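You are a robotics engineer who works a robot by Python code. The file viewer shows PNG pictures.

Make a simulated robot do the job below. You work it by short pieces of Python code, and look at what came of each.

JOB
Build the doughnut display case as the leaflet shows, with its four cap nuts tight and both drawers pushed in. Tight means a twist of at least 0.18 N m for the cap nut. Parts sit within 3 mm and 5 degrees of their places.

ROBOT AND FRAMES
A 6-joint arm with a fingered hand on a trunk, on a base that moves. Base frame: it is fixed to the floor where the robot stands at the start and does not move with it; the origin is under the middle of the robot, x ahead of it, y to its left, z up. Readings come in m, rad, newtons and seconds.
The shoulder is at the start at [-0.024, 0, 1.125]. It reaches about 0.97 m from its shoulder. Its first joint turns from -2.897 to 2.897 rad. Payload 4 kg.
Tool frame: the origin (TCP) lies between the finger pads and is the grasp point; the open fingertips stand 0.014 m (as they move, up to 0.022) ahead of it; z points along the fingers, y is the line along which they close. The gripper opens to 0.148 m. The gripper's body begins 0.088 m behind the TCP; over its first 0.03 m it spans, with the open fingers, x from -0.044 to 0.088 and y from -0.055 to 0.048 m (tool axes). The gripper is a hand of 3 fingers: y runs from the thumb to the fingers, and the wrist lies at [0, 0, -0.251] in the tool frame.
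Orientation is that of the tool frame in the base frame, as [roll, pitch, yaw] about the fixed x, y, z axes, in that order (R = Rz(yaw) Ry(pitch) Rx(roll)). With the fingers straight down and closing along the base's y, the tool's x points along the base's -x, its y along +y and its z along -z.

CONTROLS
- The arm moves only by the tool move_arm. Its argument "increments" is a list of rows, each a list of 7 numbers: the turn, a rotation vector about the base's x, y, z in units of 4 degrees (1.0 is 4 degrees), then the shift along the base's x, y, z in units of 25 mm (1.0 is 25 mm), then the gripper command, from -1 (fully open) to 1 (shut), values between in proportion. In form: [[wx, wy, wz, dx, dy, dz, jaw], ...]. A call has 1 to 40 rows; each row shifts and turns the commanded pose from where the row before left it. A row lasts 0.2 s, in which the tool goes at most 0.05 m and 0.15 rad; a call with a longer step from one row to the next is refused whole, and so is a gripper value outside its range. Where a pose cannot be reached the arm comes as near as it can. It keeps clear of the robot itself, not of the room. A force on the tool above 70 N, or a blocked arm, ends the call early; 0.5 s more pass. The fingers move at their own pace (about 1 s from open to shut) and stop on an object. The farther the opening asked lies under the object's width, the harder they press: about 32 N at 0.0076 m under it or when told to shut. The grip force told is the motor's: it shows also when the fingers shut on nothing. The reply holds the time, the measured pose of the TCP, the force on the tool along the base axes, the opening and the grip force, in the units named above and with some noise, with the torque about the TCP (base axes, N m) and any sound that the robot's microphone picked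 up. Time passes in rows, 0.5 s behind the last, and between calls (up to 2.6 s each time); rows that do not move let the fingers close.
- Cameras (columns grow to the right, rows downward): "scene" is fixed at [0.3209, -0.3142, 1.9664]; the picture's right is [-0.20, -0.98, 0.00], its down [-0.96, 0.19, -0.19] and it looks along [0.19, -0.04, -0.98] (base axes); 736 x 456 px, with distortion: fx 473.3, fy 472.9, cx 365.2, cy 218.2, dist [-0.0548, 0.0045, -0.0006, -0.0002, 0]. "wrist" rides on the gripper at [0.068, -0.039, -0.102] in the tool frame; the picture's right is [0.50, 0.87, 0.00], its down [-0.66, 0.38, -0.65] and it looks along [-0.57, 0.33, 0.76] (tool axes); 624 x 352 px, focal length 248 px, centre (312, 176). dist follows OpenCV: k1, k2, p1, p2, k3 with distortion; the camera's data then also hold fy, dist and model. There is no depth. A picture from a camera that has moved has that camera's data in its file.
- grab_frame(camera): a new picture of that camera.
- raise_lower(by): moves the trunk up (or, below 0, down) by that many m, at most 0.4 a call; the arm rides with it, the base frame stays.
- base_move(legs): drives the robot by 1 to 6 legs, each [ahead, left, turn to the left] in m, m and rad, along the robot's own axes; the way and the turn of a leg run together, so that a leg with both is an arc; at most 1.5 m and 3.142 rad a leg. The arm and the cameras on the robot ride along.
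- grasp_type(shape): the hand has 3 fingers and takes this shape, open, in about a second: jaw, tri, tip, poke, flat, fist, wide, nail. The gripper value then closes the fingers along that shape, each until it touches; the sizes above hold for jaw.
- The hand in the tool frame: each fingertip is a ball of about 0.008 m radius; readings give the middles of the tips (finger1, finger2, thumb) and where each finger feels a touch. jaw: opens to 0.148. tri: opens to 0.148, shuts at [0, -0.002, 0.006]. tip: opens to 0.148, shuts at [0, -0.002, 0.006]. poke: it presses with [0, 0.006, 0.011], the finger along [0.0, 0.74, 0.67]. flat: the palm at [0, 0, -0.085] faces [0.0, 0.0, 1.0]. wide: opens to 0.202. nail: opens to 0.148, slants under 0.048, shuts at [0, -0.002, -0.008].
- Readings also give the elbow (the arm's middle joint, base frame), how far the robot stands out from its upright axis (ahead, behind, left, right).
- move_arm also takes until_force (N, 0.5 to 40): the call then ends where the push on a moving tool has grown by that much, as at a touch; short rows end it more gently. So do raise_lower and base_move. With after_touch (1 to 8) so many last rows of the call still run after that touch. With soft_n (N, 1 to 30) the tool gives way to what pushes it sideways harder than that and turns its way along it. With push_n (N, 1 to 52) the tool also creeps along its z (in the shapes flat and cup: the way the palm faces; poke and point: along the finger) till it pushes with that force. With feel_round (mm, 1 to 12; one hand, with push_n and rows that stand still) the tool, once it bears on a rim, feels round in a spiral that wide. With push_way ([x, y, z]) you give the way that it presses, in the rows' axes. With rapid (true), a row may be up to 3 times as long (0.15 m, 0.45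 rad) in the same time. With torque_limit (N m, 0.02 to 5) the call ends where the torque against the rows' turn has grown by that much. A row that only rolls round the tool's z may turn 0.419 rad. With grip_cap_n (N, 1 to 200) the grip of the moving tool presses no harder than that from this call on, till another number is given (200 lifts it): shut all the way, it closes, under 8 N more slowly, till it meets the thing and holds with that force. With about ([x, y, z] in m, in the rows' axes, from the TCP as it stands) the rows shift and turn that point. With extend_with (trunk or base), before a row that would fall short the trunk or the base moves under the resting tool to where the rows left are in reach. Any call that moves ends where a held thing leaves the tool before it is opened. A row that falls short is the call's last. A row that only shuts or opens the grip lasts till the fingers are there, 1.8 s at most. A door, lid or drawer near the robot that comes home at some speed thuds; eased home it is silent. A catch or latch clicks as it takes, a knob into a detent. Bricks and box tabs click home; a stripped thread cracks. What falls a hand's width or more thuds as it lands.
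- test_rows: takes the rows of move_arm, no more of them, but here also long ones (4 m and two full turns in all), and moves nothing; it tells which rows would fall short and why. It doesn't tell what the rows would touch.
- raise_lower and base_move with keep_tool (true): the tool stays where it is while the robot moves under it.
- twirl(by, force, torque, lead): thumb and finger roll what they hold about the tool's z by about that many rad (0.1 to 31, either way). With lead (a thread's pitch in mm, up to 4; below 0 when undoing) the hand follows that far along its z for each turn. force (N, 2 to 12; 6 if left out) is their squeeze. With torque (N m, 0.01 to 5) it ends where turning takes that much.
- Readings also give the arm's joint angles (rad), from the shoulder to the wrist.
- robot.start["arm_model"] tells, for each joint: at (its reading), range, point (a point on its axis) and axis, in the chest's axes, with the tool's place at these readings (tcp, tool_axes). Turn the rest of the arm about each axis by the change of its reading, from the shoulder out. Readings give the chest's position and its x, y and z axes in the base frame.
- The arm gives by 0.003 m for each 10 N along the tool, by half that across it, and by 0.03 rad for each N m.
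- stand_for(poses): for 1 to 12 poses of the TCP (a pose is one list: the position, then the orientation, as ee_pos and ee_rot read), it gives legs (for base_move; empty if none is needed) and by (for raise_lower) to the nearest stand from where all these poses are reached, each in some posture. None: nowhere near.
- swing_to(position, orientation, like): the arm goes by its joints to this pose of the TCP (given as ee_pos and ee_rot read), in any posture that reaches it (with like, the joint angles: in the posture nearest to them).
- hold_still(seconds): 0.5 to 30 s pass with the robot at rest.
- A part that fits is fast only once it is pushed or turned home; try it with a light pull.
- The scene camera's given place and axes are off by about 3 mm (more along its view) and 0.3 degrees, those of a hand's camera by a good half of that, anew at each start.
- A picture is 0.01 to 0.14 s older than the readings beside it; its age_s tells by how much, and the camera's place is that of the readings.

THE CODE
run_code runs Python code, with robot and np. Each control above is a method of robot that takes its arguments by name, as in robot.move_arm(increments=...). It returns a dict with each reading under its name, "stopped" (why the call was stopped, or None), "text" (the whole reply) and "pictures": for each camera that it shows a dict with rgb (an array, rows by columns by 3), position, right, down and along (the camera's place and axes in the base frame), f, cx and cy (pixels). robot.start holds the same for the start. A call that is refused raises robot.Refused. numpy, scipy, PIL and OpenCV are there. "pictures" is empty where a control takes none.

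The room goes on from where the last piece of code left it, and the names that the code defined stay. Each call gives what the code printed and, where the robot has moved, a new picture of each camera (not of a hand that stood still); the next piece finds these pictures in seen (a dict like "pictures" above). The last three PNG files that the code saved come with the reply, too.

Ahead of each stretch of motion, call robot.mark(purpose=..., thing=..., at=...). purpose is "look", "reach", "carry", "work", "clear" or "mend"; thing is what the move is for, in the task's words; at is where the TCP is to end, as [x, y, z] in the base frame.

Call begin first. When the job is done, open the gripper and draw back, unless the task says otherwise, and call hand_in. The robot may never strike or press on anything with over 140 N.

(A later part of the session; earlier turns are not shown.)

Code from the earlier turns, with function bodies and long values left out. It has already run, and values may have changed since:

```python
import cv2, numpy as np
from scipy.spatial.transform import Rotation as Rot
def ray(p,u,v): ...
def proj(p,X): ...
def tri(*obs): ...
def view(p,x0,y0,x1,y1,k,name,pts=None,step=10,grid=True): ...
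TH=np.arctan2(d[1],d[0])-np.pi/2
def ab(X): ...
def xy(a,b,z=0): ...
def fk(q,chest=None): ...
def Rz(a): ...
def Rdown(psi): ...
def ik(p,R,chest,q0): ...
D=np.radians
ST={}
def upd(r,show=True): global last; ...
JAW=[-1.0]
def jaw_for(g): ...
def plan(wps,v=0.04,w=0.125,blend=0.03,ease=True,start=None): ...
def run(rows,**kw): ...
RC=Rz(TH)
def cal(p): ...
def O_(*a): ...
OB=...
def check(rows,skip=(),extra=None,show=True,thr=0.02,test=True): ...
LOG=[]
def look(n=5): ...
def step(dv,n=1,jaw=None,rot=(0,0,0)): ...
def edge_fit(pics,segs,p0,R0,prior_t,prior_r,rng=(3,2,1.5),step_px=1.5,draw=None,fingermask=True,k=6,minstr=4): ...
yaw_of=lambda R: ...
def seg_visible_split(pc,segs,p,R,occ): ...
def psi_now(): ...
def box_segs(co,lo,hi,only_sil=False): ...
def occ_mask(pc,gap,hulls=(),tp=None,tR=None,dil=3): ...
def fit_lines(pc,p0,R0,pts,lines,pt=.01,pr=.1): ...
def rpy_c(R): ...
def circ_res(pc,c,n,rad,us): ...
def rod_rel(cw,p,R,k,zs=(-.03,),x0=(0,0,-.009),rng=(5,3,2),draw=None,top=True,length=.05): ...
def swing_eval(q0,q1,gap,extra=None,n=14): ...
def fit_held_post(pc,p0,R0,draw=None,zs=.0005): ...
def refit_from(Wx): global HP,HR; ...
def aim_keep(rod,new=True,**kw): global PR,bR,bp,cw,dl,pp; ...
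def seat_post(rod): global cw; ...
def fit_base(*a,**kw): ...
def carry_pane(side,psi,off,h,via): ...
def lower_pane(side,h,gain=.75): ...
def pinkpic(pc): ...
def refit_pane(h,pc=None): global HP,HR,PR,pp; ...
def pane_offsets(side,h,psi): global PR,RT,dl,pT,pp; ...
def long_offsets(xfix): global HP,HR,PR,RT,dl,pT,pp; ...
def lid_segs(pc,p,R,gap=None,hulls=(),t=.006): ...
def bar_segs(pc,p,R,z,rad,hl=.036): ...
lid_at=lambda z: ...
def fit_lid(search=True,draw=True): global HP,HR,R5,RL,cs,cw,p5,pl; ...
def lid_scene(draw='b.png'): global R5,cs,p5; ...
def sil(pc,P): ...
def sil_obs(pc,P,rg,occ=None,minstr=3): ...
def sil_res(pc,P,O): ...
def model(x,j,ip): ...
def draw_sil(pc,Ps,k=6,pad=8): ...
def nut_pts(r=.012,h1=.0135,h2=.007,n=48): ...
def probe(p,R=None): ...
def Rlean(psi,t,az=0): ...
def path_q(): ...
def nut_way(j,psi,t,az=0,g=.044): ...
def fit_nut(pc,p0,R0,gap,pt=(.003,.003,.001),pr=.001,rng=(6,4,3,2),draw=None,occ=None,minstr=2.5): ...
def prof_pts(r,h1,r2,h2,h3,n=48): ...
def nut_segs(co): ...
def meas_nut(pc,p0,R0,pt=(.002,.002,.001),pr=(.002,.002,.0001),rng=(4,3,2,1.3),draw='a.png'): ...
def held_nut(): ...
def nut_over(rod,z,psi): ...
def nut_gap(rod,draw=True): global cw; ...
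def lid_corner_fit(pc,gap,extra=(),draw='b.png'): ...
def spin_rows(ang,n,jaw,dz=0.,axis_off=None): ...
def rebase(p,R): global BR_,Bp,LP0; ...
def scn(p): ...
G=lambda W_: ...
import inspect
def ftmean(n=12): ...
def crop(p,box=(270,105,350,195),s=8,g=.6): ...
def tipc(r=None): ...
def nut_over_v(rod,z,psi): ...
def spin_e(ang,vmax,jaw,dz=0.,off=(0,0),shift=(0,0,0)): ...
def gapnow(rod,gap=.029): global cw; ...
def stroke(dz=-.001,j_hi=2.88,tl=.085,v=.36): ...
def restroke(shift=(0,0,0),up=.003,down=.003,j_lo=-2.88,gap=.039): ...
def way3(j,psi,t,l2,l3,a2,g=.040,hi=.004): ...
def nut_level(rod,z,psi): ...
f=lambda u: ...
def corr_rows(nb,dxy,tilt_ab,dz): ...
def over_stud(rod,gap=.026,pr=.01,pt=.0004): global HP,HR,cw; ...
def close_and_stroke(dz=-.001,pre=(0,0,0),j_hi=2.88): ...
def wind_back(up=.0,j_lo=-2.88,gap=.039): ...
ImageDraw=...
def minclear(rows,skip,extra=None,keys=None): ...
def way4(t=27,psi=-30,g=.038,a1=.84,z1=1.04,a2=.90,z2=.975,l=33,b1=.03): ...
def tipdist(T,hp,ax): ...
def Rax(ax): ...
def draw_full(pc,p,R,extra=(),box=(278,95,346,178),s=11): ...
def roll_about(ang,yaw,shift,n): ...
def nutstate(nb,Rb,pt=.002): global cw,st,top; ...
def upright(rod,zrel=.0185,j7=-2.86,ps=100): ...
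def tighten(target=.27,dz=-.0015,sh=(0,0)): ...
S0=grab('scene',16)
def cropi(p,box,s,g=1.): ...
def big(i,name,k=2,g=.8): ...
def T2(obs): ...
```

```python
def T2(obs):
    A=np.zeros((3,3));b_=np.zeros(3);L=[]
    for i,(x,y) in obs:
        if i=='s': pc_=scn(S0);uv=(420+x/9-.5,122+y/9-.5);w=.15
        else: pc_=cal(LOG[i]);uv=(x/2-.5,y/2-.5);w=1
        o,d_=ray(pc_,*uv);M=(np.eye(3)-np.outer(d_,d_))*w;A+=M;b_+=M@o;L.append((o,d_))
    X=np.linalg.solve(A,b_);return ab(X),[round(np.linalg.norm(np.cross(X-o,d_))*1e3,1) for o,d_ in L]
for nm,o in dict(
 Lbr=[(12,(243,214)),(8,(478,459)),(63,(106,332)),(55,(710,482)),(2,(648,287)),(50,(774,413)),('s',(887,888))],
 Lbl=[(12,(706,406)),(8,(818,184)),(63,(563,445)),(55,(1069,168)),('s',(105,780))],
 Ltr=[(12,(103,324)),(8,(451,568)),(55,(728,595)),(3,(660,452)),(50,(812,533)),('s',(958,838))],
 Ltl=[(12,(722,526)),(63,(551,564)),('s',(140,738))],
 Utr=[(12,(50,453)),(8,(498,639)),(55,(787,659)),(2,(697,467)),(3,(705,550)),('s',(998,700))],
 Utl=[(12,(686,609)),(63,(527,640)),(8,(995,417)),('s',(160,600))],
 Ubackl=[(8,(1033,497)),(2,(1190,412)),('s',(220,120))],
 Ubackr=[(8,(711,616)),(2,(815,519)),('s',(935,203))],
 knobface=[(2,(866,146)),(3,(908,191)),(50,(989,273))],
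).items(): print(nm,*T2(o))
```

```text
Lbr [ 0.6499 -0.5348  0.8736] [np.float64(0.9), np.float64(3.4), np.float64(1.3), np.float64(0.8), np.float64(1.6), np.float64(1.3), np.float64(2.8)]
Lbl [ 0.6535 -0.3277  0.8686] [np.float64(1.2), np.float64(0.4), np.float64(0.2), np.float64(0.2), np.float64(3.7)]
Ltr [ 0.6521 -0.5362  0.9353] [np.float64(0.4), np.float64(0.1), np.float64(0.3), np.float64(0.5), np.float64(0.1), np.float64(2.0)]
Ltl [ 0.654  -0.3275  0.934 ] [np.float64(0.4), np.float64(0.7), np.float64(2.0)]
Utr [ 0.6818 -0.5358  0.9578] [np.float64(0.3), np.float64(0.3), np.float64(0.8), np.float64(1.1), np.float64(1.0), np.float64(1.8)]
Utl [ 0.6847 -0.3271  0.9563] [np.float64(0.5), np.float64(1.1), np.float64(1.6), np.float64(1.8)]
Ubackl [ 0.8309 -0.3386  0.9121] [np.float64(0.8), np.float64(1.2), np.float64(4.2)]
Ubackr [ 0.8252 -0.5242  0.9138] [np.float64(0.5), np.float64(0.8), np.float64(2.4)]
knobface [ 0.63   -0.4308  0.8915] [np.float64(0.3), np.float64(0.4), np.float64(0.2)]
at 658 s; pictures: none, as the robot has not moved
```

```python
DW=dict(Wf=.2085,Hf=.067,tf=.003,Wb=.186,L=.146,Hb=.022,tw=.003,kz=.0235,kl=.022,kr=.0095)
def drawer_segs(co,dw=None,inner=True):
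    d=dw or DW
    S=box_segs(co,(0,-d['Wf']/2,0),(d['tf'],d['Wf']/2,d['Hf']))
    S+=[s_ for s_ in box_segs(co,(d['tf'],-d['Wb']/2,0),(d['L'],d['Wb']/2,d['Hb'])) if not(s_[0][0]==d['tf'] and s_[1][0]==d['tf'])]
    if inner:
        w=d['Wb']/2-d['tw'];l=d['L']-d['tw'];h=d['Hb']
        S+=[(np.array([d['tf'],w,h]),np.array([l,w,h])),(np.array([d['tf'],-w,h]),np.array([l,-w,h])),(np.array([l,-w,h]),np.array([l,w,h]))]
    return S
def knob_segs(d=None):
    d=d or DW;an=np.linspace(0,2*np.pi,13);P=[np.array([-d['kl'],d['kr']*np.cos(t),d['kz']+d['kr']*np.sin(t)]) for t in an];return list(zip(P[:-1],P[1:]))
RD=Rz(TH+D(-.7));DL=xy(.653,-.4318,.868);DU=xy(.6832,-.4315,.890)
def overlay(pc,box,s,poses,g=.8,col=('red','blue')):
    im=cropi(pc,box,s,g);dr=ImageDraw.Draw(im);f=lambda X:tuple((proj(pc,X)-box[:2]+.5)*s)
    for (p_,R_),c_ in zip(poses,col):
        for A,B in drawer_segs(R_.T@(pc['position']-p_))+knob_segs():
            P=[p_+R_@(A+(B-A)*t) for t in np.linspace(0,1,12)];P=[x for x in P if (x-pc['position'])@pc['along']>.01]
            if len(P)>1: dr.line([f(x) for x in P],fill=c_)
    return im
overlay(scn(S0),(420,122,545,232),9,[(DL,RD),(DU,RD)]).save('a.png')
overlay(cal(LOG[2]),(310,30,624,290),4,[(DL,RD),(DU,RD)]).save('b.png')
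overlay(cal(LOG[8]),(210,80,540,335),4,[(DL,RD),(DU,RD)]).save('c.png')
```

```text
at 658 s; pictures: a.png, b.png, c.png
```

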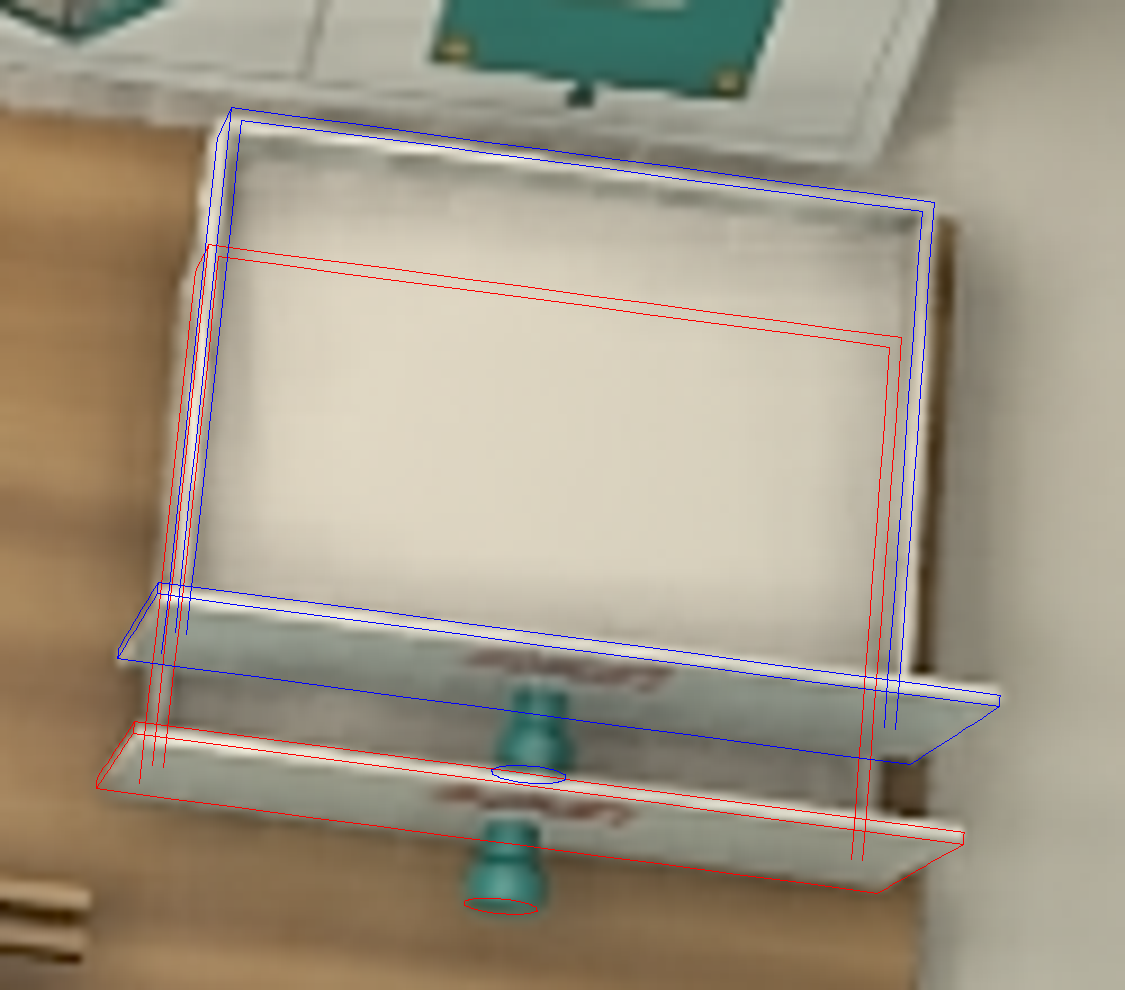

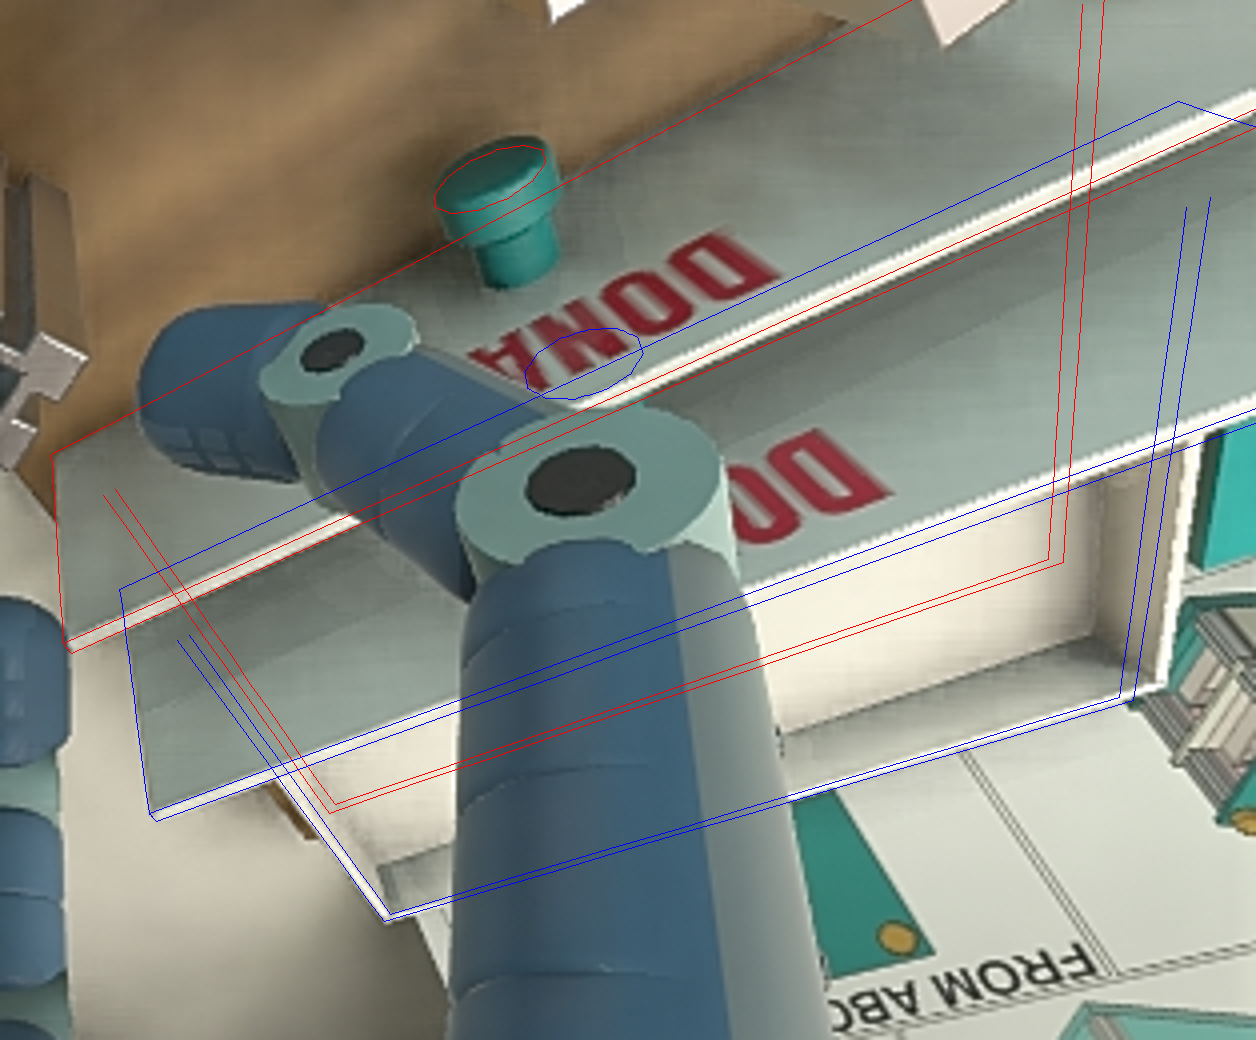

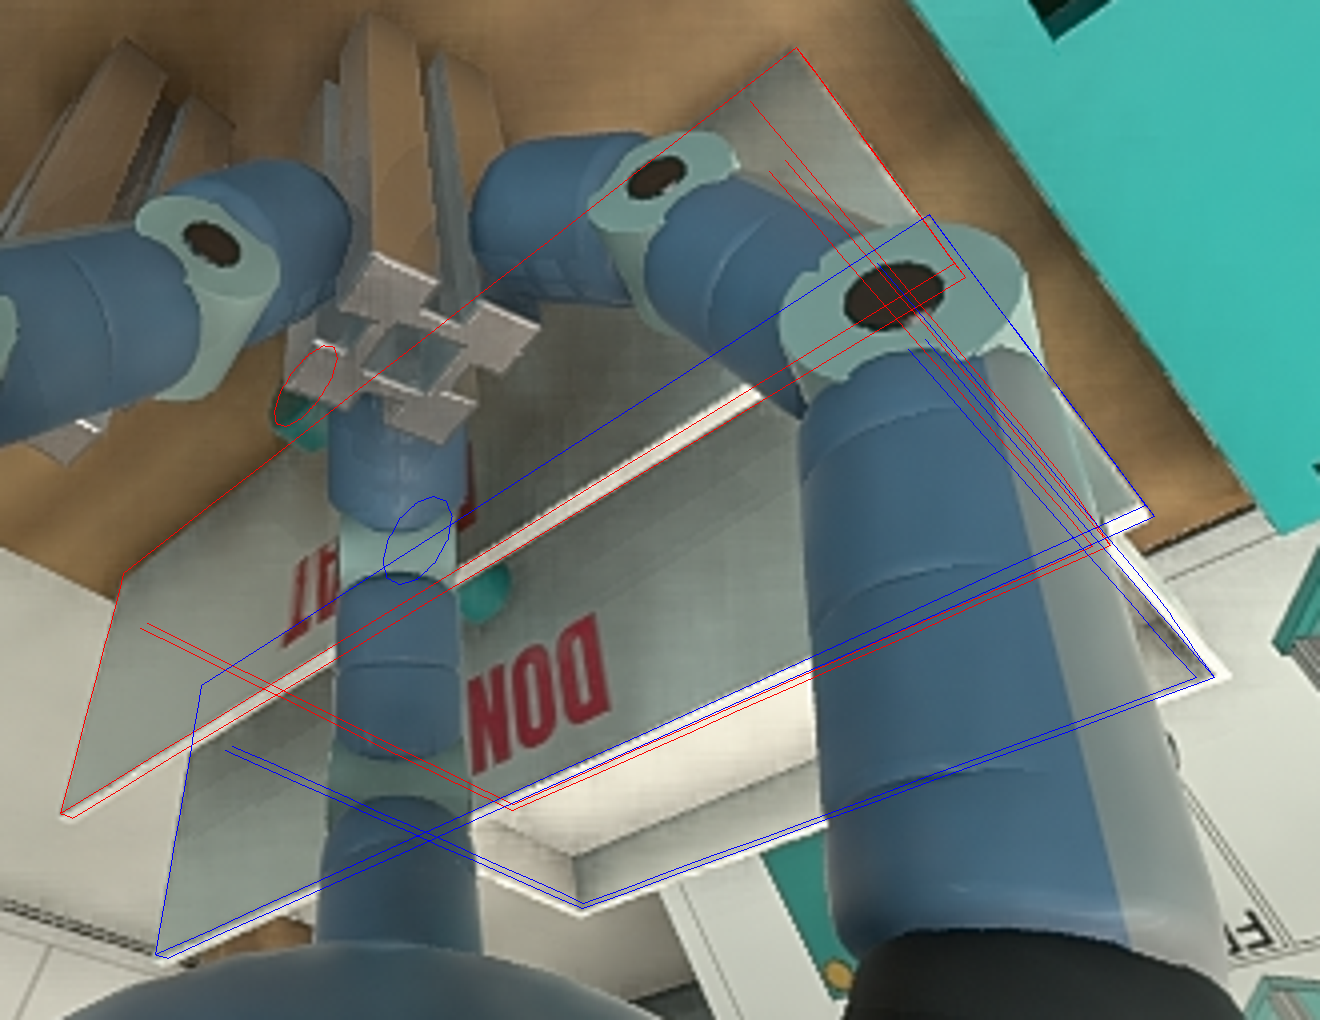

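```python
hd=last['robot x, y, heading'][2];fw=np.array([np.cos(hd),np.sin(hd),0]);lf=np.array([-np.sin(hd),np.cos(hd),0]);print(ab(np.r_[last['robot x, y, heading'][:2],0]))
PO=dict(pickU=(xy(.684,-.4315,.943),12),liftU=(xy(.684,-.4315,1.0),14),pickL=(xy(.654,-.432,.92),12),startL=(xy(.385,.104,.932),14),startU=(xy(.385,.104,1.01),14),relL=(xy(.51,.1,.925),14),push0=(xy(.47,.1,.905),30),push1=(xy(.525,.1,.975),30))
for back,side in((.12,0),(.16,0),(.2,0),(.12,-.06),(.16,-.06),(.2,-.06),(.16,-.1)):
    ch=(ST['ch'][0]-fw*back+lf*side,ST['ch'][1]);out=[]
    for k,(p_,t_) in PO.items():
        q,e=ik(p_,Rlean(-90,t_),ch,np.array([0,.3,0,1.7,0,.8,0.]));out.append(f'{k}:e{e*1e3:.0f} j4 {q[3]:.2f} j5 {q[4]:.2f} j6 {q[5]:.2f}')
    print(back,side,' | '.join(out))
```

```text
[0.2281 0.0038 0.    ]
0.12 0 pickU:e112 j4 0.21 j5 0.24 j6 -1.98 | liftU:e98 j4 0.21 j5 -2.86 j6 1.99 | pickL:e107 j4 0.17 j5 0.26 j6 -2.01 | startL:e204 j4 1.89 j5 0.49 j6 2.01 | startU:e235 j4 2.14 j5 -0.54 j6 2.01 | relL:e267 j4 1.75 j5 -1.21 j6 2.01 | push0:e215 j4 1.55 j5 0.46 j6 2.01 | push1:e252 j4 1.57 j5 0.54 j6 2.01
0.16 0 pickU:e130 j4 0.21 j5 0.23 j6 -1.89 | liftU:e117 j4 0.22 j5 -2.86 j6 1.91 | pickL:e125 j4 0.21 j5 0.24 j6 -1.95 | startL:e248 j4 1.90 j5 -0.76 j6 2.01 | startU:e253 j4 2.11 j5 -0.79 j6 2.01 | relL:e270 j4 1.64 j5 -1.45 j6 2.01 | push0:e237 j4 1.46 j5 0.49 j6 2.01 | push1:e288 j4 1.54 j5 -1.09 j6 2.01
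0.2 0 pickU:e149 j4 0.21 j5 0.21 j6 -1.80 | liftU:e137 j4 0.21 j5 -2.86 j6 1.82 | pickL:e143 j4 0.21 j5 0.23 j6 -1.86 | startL:e260 j4 1.86 j5 -0.98 j6 2.01 | startU:e266 j4 2.03 j5 -1.02 j6 2.01 | relL:e267 j4 1.44 j5 -1.74 j6 2.01 | push0:e280 j4 1.41 j5 -0.78 j6 2.01 | push1:e292 j4 1.41 j5 -1.45 j6 2.01
0.12 -0.06 pickU:e96 j4 0.12 j5 0.22 j6 -2.01 | liftU:e82 j4 0.11 j5 -2.86 j6 2.01 | pickL:e92 j4 0.04 j5 0.23 j6 -2.01 | startL:e205 j4 1.89 j5 0.65 j6 2.01 | startU:e257 j4 2.17 j5 -0.70 j6 2.01 | relL:e277 j4 1.73 j5 -1.33 j6 2.01 | push0:e214 j4 1.54 j5 0.61 j6 2.01 | push1:e249 j4 1.57 j5 0.70 j6 2.01
0.16 -0.06 pickU:e114 j4 0.21 j5 0.21 j6 -1.98 | liftU:e101 j4 0.22 j5 -2.86 j6 2.00 | pickL:e108 j4 0.16 j5 0.22 j6 -2.01 | startL:e265 j4 1.90 j5 -0.88 j6 2.01 | startU:e270 j4 2.10 j5 -0.91 j6 2.01 | relL:e277 j4 1.59 j5 -1.58 j6 2.01 | push0:e235 j4 1.46 j5 0.65 j6 2.01 | push1:e304 j4 1.51 j5 -1.23 j6 2.01
0.2 -0.06 pickU:e133 j4 0.21 j5 0.20 j6 -1.89 | liftU:e121 j4 0.22 j5 -2.86 j6 1.91 | pickL:e127 j4 0.21 j5 0.21 j6 -1.95 | startL:e274 j4 1.84 j5 -1.09 j6 2.01 | startU:e279 j4 2.01 j5 -1.16 j6 2.01 | relL:e154 j4 0.03 j5 -2.86 j6 2.01 | push0:e298 j4 1.38 j5 -0.80 j6 2.01 | push1:e185 j4 0.03 j5 -2.86 j6 2.01
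0.16 -0.1 pickU:e104 j4 0.17 j5 0.19 j6 -2.01 | liftU:e91 j4 0.16 j5 -2.86 j6 2.01 | pickL:e99 j4 0.08 j5 0.20 j6 -2.01 | startL:e276 j4 1.89 j5 -1.00 j6 2.01 | startU:e212 j4 2.00 j5 -2.04 j6 -2.01 | relL:e279 j4 1.51 j5 -1.73 j6 2.01 | push0:e235 j4 1.46 j5 0.75 j6 2.01 | push1:e313 j4 1.47 j5 -1.43 j6 2.01
at 658 s; pictures: none, as the robot has not moved
```

```python
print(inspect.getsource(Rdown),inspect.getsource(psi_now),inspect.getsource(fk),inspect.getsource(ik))
import types
mine=['RD','DL','DU','DW','K','C','PO','S0','hd','fw','lf','u','v','T','W','P','top','st','ax','bias','piv','wax','half','c','d','e','f','p','q','R','sh','pre','idx','ims','im','dr','A','B','Q','res','kw','us','t','psi','off','ang','big','crop','cropi','overlay','T2','Tw','ry','s']
for k,fn in list(globals().items()):
    if isinstance(fn,types.FunctionType) and fn.__globals__ is globals():
        def names(co):
            n=set()
            import dis
            for ins in dis.get_instructions(co):
                if ins.opname=='LOAD_GLOBAL': n.add(ins.argval)
            for c_ in co.co_consts:
                if isinstance(c_,types.CodeType): n|=names(c_)
            return n
        hit=names(fn.__code__)&set(mine)
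        if hit: print(k,hit)
```

```text
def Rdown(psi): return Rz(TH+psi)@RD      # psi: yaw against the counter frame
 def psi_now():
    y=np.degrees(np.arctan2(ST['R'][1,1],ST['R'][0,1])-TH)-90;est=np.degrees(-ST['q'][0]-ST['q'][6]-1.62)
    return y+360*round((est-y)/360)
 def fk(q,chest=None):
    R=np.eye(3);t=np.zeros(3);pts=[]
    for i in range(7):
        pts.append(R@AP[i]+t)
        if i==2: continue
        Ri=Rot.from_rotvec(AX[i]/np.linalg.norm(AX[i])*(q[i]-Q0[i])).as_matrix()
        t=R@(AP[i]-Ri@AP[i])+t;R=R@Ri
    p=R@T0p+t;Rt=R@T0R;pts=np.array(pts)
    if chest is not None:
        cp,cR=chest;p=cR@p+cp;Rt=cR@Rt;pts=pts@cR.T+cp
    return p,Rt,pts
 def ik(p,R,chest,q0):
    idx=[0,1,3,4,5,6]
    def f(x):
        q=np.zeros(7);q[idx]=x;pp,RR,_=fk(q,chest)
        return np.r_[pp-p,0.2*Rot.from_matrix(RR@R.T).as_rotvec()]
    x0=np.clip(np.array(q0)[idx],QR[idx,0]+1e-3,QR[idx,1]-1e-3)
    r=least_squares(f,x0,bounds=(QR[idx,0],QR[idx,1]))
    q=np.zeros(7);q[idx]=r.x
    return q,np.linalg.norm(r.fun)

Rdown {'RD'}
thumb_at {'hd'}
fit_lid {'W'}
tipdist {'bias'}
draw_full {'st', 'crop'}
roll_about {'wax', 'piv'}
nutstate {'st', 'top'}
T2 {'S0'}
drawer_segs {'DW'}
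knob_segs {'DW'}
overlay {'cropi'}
at 658 s; pictures: none, as the robot has not moved
```

```python
RDR=Rz(TH+D(-.3));RD=np.diag([-1.,1,-1])
print('check',np.degrees(Rot.from_matrix(Rdown(D(psi_now()))@ST['R'].T).magnitude()),psi_now(),Rlean(-90,12).T@RC)
for back,side in((.12,0),(.15,0),(.18,0),(.12,-.06),(.15,-.06),(.18,-.06)):
    ch=(ST['ch'][0]-fw*back+lf*side,ST['ch'][1]);out=[]
    for k,(p_,t_) in PO.items():
        q,e=ik(p_,Rlean(-90,t_),ch,np.array([0,.3,0,1.7,0,.8,0.]));out.append(f'{k}:e{e*1e3:.0f} {q[3]:.2f} {q[4]:.2f} {q[5]:.2f}')
    print(back,side,' | '.join(out))
```

```text
check 0.4150012404966299 -22.580070851164507 [[-0.      1.     -0.    ]
 [ 0.9781  0.      0.2079]
 [ 0.2079 -0.     -0.9781]]
0.12 0 pickU:e0 0.73 0.24 1.13 | liftU:e0 0.72 0.26 1.18 | pickL:e0 0.95 0.27 0.99 | startL:e8 2.57 -0.69 0.24 | startU:e0 2.53 -0.35 0.47 | relL:e0 2.25 -0.37 0.27 | push0:e0 2.57 -2.52 0.39 | push1:e0 2.39 -1.61 0.19
0.15 0 pickU:e0 0.30 0.21 1.34 | liftU:e0 0.29 0.24 1.39 | pickL:e0 0.75 0.24 1.08 | startL:e0 2.52 -0.71 0.21 | startU:e0 2.45 -0.31 0.47 | relL:e0 2.15 -0.30 0.31 | push0:e0 2.48 0.65 -0.34 | push1:e0 2.30 -1.42 0.18
0.18 0 pickU:e15 0.21 0.21 1.32 | liftU:e14 0.21 0.23 1.37 | pickL:e0 0.37 0.22 1.27 | startL:e0 2.44 -0.57 0.23 | startU:e0 2.37 -0.28 0.48 | relL:e0 2.05 -0.24 0.36 | push0:e0 2.39 -2.44 0.29 | push1:e0 2.20 -1.20 0.17
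0.12 -0.06 pickU:e0 1.03 0.24 0.97 | liftU:e0 1.03 0.26 1.03 | pickL:e0 1.20 0.27 0.85 | startL:e0 2.52 -0.87 0.28 | startU:e0 2.45 -0.45 0.52 | relL:e0 2.18 -0.48 0.33 | push0:e0 2.49 -2.18 0.40 | push1:e0 2.32 -1.42 0.29
0.15 -0.06 pickU:e0 0.84 0.22 1.06 | liftU:e0 0.84 0.23 1.11 | pickL:e0 1.04 0.24 0.93 | startL:e0 2.44 -0.76 0.29 | startU:e0 2.38 -0.42 0.52 | relL:e0 2.09 -0.40 0.37 | push0:e0 2.41 -2.14 0.36 | push1:e0 2.23 -1.30 0.28
0.18 -0.06 pickU:e0 0.55 0.19 1.20 | liftU:e0 0.55 0.21 1.25 | pickL:e0 0.86 0.22 1.02 | startL:e0 2.36 -0.65 0.30 | startU:e0 2.30 -0.38 0.53 | relL:e0 1.99 -0.34 0.41 | push0:e0 2.32 -2.07 0.32 | push1:e0 2.14 -1.16 0.27
at 658 s; pictures: none, as the robot has not moved
```

```python
p0=ST['p'].copy()
robot.mark(purpose='clear',thing='cap nut',at=[float(v) for v in p0+xy(-.015,0,.06)])
r=run(step([0,0,.002],1,jaw_for(.044)))
rows=plan([(p0+[0,0,.024],None,jaw_for(.05)),(p0+xy(-.02,-.01,.062),Rdown(D(psi_now()-20)),jaw_for(.07))],v=.025,w=.12,blend=.015)
if check(rows,skip=('rodFL','capFL'),thr=.015): r=run(rows)
robot.mark(purpose='reach',thing='drawer',at=[float(v) for v in xy(.684,-.4315,.945)])
r=robot.base_move(legs=[[-.16,-.06,0.]]);upd(r);print(r['robot x, y, heading'],ab(np.r_[r['robot x, y, heading'][:2],0]),r['text'].split('\n')[-1])
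r=robot.grasp_type(shape='jaw');upd(r);JAW[0]=-1.;print(r['fingertips'])
```

```text
t 659.7 stop None | ab [0.5676 0.2069 1.043 ] F [-0.7, 0.0, 0.5] T [0.0, -0.02, 0.01] gap 0.0437 grip 0.1
rows 6 ik 0.0 q [-0.54 -0.01  0.    1.99 -0.08  1.05 -0.23] step 0.1 | every row is in reach | near: {'lid': (6, 'th', 0), 'wallL': (14, 'f2', 0)}
t 661.2 stop None | ab [0.5481 0.1973 1.1045] F [0.0, 0.1, -0.5] T [0.0, -0.04, 0.0] gap 0.0693 grip 0.0
t 663.0 stop None | ab [0.3884 0.1347 1.1049] F [0.6, 1.1, 0.1] T [-0.01, -0.02, 0.02] gap 0.0694 grip 0.1
[0.0469, -0.0786, -0.298] [ 0.0691 -0.06    0.    ] stops so far: 1
t 663.9 stop None | ab [0.3885 0.1347 1.1048] F [1.2, -0.7, -0.2] T [0.0, 0.02, -0.02] gap 0.1475 grip 0.0
[[0.0693, 0.0408, 0.0058], [-0.0704, 0.0411, 0.0076], [-0.0006, -0.0808, 0.0073]]
at 664 s; pictures: scene, wrist
```

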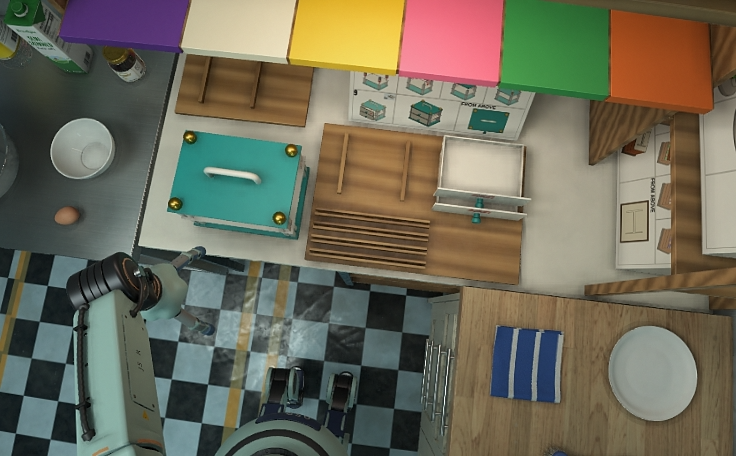

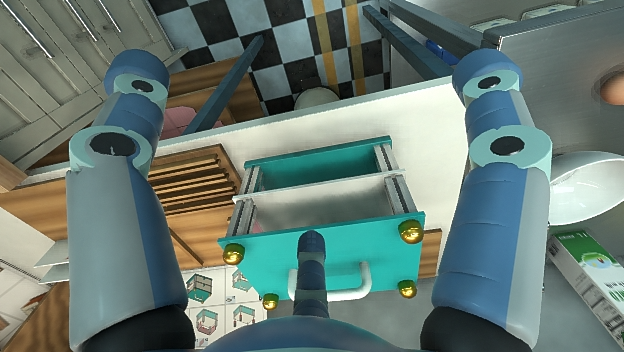

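```python
cw=cal(look(10))
lp,lR=lid_corner_fit(cw,.148,draw=None);print(ab(lp),rpy_c(lR),edge_fit.info)
def case_boxes():
    Bx=[((-.089,-.125,-.012),(.089,.125,0)),((-.089,-.125,.071),(.089,.125,.0770)),((-.089,-.125,.1482),(.089,.125,.1542))]
    for z0,z1 in((0,.071),(.077,.1482)):
        for sy in(-1,1): Bx.append(((-.084,sy*.108-.012,z0),(-.060,sy*.108+.012,z1)))
    return Bx
def over_case(pc,box,s,p_,R_,im=None,col='red',g=.8):
    im=cropi(pc,box,s,g) if im is None else im;dr=ImageDraw.Draw(im);f=lambda X:tuple((proj(pc,X)-box[:2]+.5)*s)
    for lo,hi in case_boxes():
        for A,B in box_segs(R_.T@(pc['position']-p_),lo,hi):
            dr.line([f(p_+R_@(A+(B-A)*t)) for t in np.linspace(0,1,6)],fill=col)
    return im
over_case(cw,(205,120,440,270),6,lp-[0,0,.1542],lR).save('a.png')
```

```text
cam in tool [ 0.0667 -0.039  -0.1018] [-0.18 -0.06 -0.06]
[0.6354 0.0989 1.0271] [ 0.05 -0.11 -1.23] (182, 0.15834033160374072)
at 664 s; pictures: a.png
```

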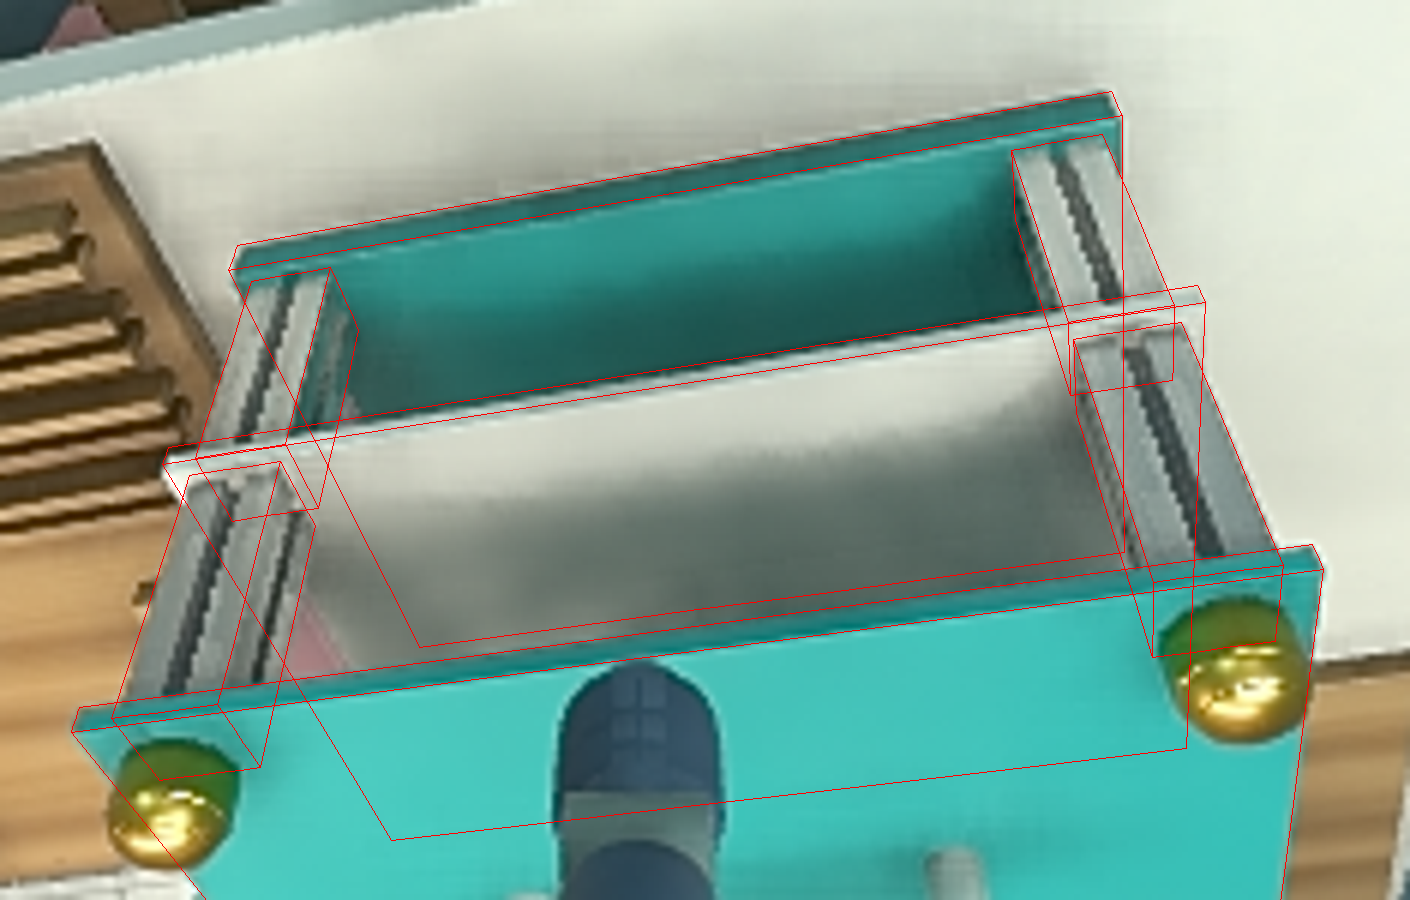

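```python
rebase(lp,lR)
for k in('drawers','dfronts','knobs','dfront2','knob2'): OB.pop(k,None)
def set_drawer(nm,p_,R_):
    y=D(yaw_of(R_));c=lambda v_:tuple(ab(p_+R_@np.array(v_)))
    OB[nm+'f']=O_(c((.0015,0,.0335)),(.0015,.1043,.0335),y);OB[nm+'b']=O_(c((.074,0,.011)),(.072,.094,.011),y);OB[nm+'k']=O_(c((-.011,0,.0235)),(.011,.0095,.0095),y)
set_drawer('dL',DL,RDR);set_drawer('dU',DU,RDR)
LEAN=12;Rg=Rz(D(-.3))@Rlean(-90,LEAN)
pg=DU+RDR@[.0015,0,.067-.020]-Rg@[0,0,.006];print(ab(pg))
pv=pg+xy(-.001,0,.040)
rows=plan([(xy(.47,-.12,1.11),Rlean(-65,4),jaw_for(.09)),(xy(.645,-.39,1.06),Rlean(-87,11),jaw_for(.035)),(pv+xy(-.002,0,.02),Rg,jaw_for(.024)),(pv,Rg,jaw_for(.022))],v=.045,w=.13,blend=.04)
if check(rows,thr=.04):
    r=run(rows);tipc();cw=cal(look(10))
    overlay(cw,(0,0,624,352),2,[(DL,RDR),(DU,RDR)]).save('a.png')
```

```text
[ 0.6835 -0.4315  0.9429]
rows 17 ik 0.0 q [ 0.6   0.97  0.    0.72  0.2   1.17 -0.63] step 0.18 | every row is in reach | near: {'dLf': (31, 'th', 16), 'dUf': (15, 'f2', 16)}
t 667.8 stop None | ab [ 0.6837 -0.432   0.9827] F [0.4, -0.9, -0.2] T [-0.01, -0.05, -0.01] gap 0.0231 grip 0.1
tips centre [-0.4 -0.3] radius 12.8 z [1.9 2.4 2.3] touch None
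cam in tool [ 0.0668 -0.0396 -0.101 ] [-0.18 -0.04 -0.06]
at 668 s; pictures: scene, wrist, a.png
```

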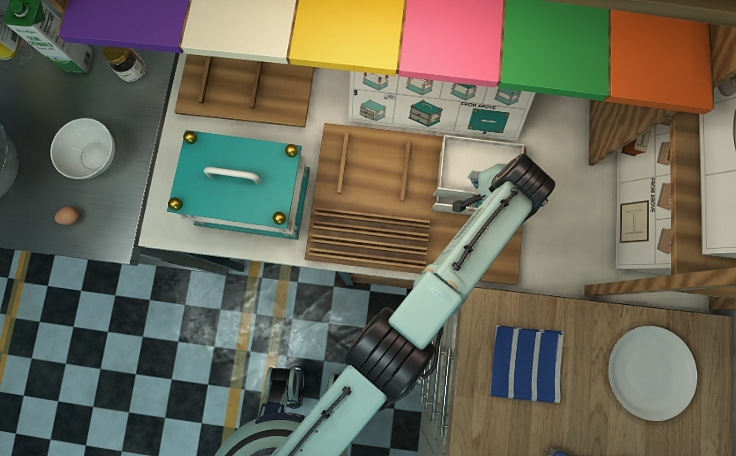

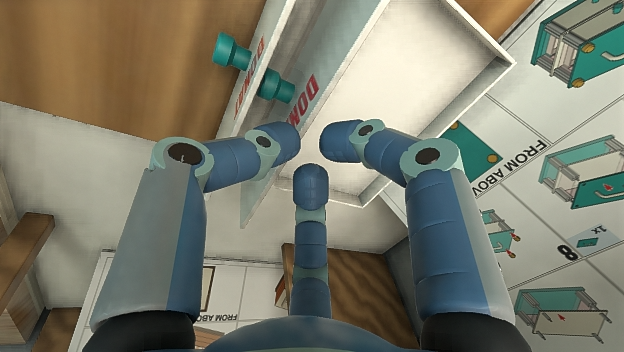

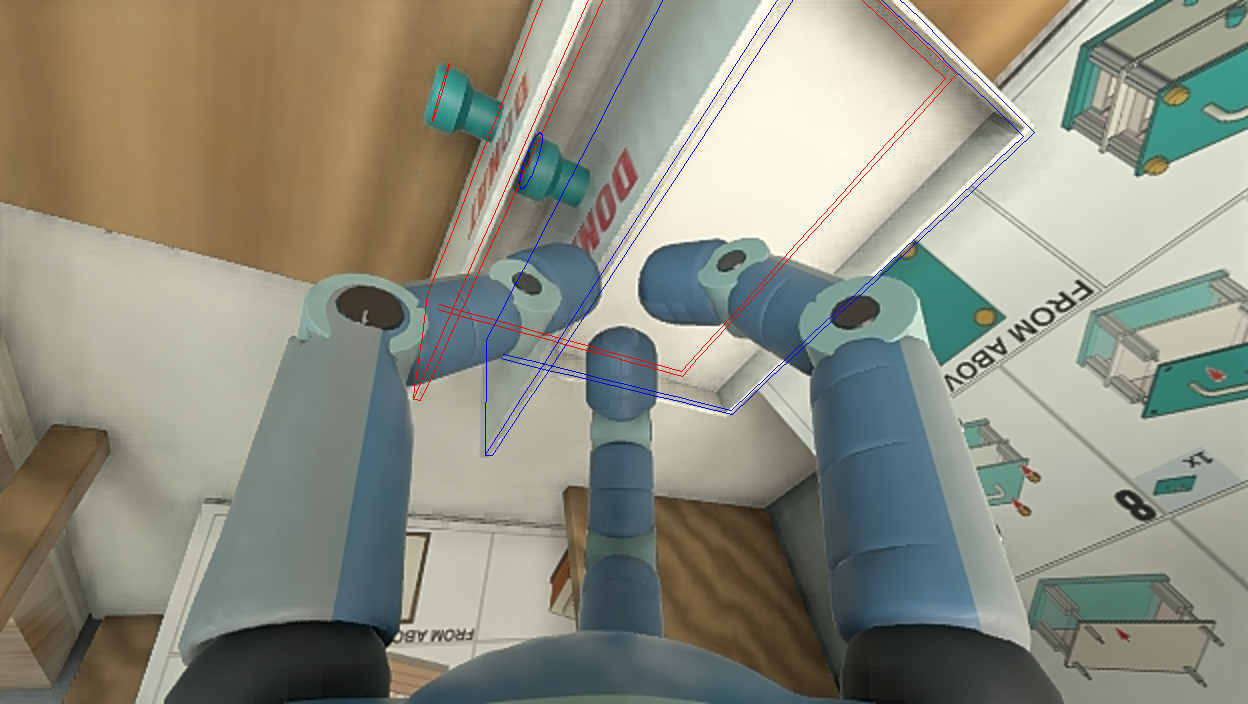

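```python
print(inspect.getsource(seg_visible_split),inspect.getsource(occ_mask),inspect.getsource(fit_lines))
view(cw,420,0,540,110,10,'a.png',step=10);view(cw,225,150,400,240,7,'b.png',step=10);view(cw,200,0,420,140,6,'c.png',step=10)
```

```text
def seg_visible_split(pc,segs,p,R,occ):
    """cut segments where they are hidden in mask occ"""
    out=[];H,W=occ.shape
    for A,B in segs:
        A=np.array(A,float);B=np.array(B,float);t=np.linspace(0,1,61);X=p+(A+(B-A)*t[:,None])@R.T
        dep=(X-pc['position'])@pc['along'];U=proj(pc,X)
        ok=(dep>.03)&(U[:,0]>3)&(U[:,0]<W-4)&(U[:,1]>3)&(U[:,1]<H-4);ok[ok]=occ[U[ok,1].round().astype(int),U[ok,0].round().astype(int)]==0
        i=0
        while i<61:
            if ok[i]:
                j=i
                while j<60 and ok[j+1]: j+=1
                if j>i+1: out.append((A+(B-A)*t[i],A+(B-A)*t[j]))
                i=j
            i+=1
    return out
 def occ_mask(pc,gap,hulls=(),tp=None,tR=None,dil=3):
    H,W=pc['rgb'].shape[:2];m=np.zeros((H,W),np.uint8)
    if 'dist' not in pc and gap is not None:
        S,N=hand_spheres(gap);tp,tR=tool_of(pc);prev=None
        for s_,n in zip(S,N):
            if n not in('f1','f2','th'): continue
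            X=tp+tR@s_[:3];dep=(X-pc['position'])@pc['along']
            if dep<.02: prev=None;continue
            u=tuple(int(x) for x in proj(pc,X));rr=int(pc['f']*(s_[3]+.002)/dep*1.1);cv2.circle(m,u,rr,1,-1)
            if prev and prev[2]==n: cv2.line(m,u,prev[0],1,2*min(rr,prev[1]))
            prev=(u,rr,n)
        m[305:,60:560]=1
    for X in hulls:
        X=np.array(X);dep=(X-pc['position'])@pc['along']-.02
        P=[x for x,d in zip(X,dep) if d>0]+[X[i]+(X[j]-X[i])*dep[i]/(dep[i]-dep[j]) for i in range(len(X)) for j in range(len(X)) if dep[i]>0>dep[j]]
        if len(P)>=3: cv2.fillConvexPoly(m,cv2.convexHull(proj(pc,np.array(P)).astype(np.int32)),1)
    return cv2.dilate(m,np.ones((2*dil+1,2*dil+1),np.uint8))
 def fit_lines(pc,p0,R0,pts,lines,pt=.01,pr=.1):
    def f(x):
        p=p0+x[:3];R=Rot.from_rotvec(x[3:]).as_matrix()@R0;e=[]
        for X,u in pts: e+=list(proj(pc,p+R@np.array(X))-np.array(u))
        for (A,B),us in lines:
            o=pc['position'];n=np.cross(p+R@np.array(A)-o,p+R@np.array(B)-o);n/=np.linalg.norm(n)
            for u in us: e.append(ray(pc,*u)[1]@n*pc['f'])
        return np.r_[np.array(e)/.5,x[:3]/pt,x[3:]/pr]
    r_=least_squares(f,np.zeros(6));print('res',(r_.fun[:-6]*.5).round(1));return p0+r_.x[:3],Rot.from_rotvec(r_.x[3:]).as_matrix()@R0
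at 668 s; pictures: a.png, b.png, c.png
```

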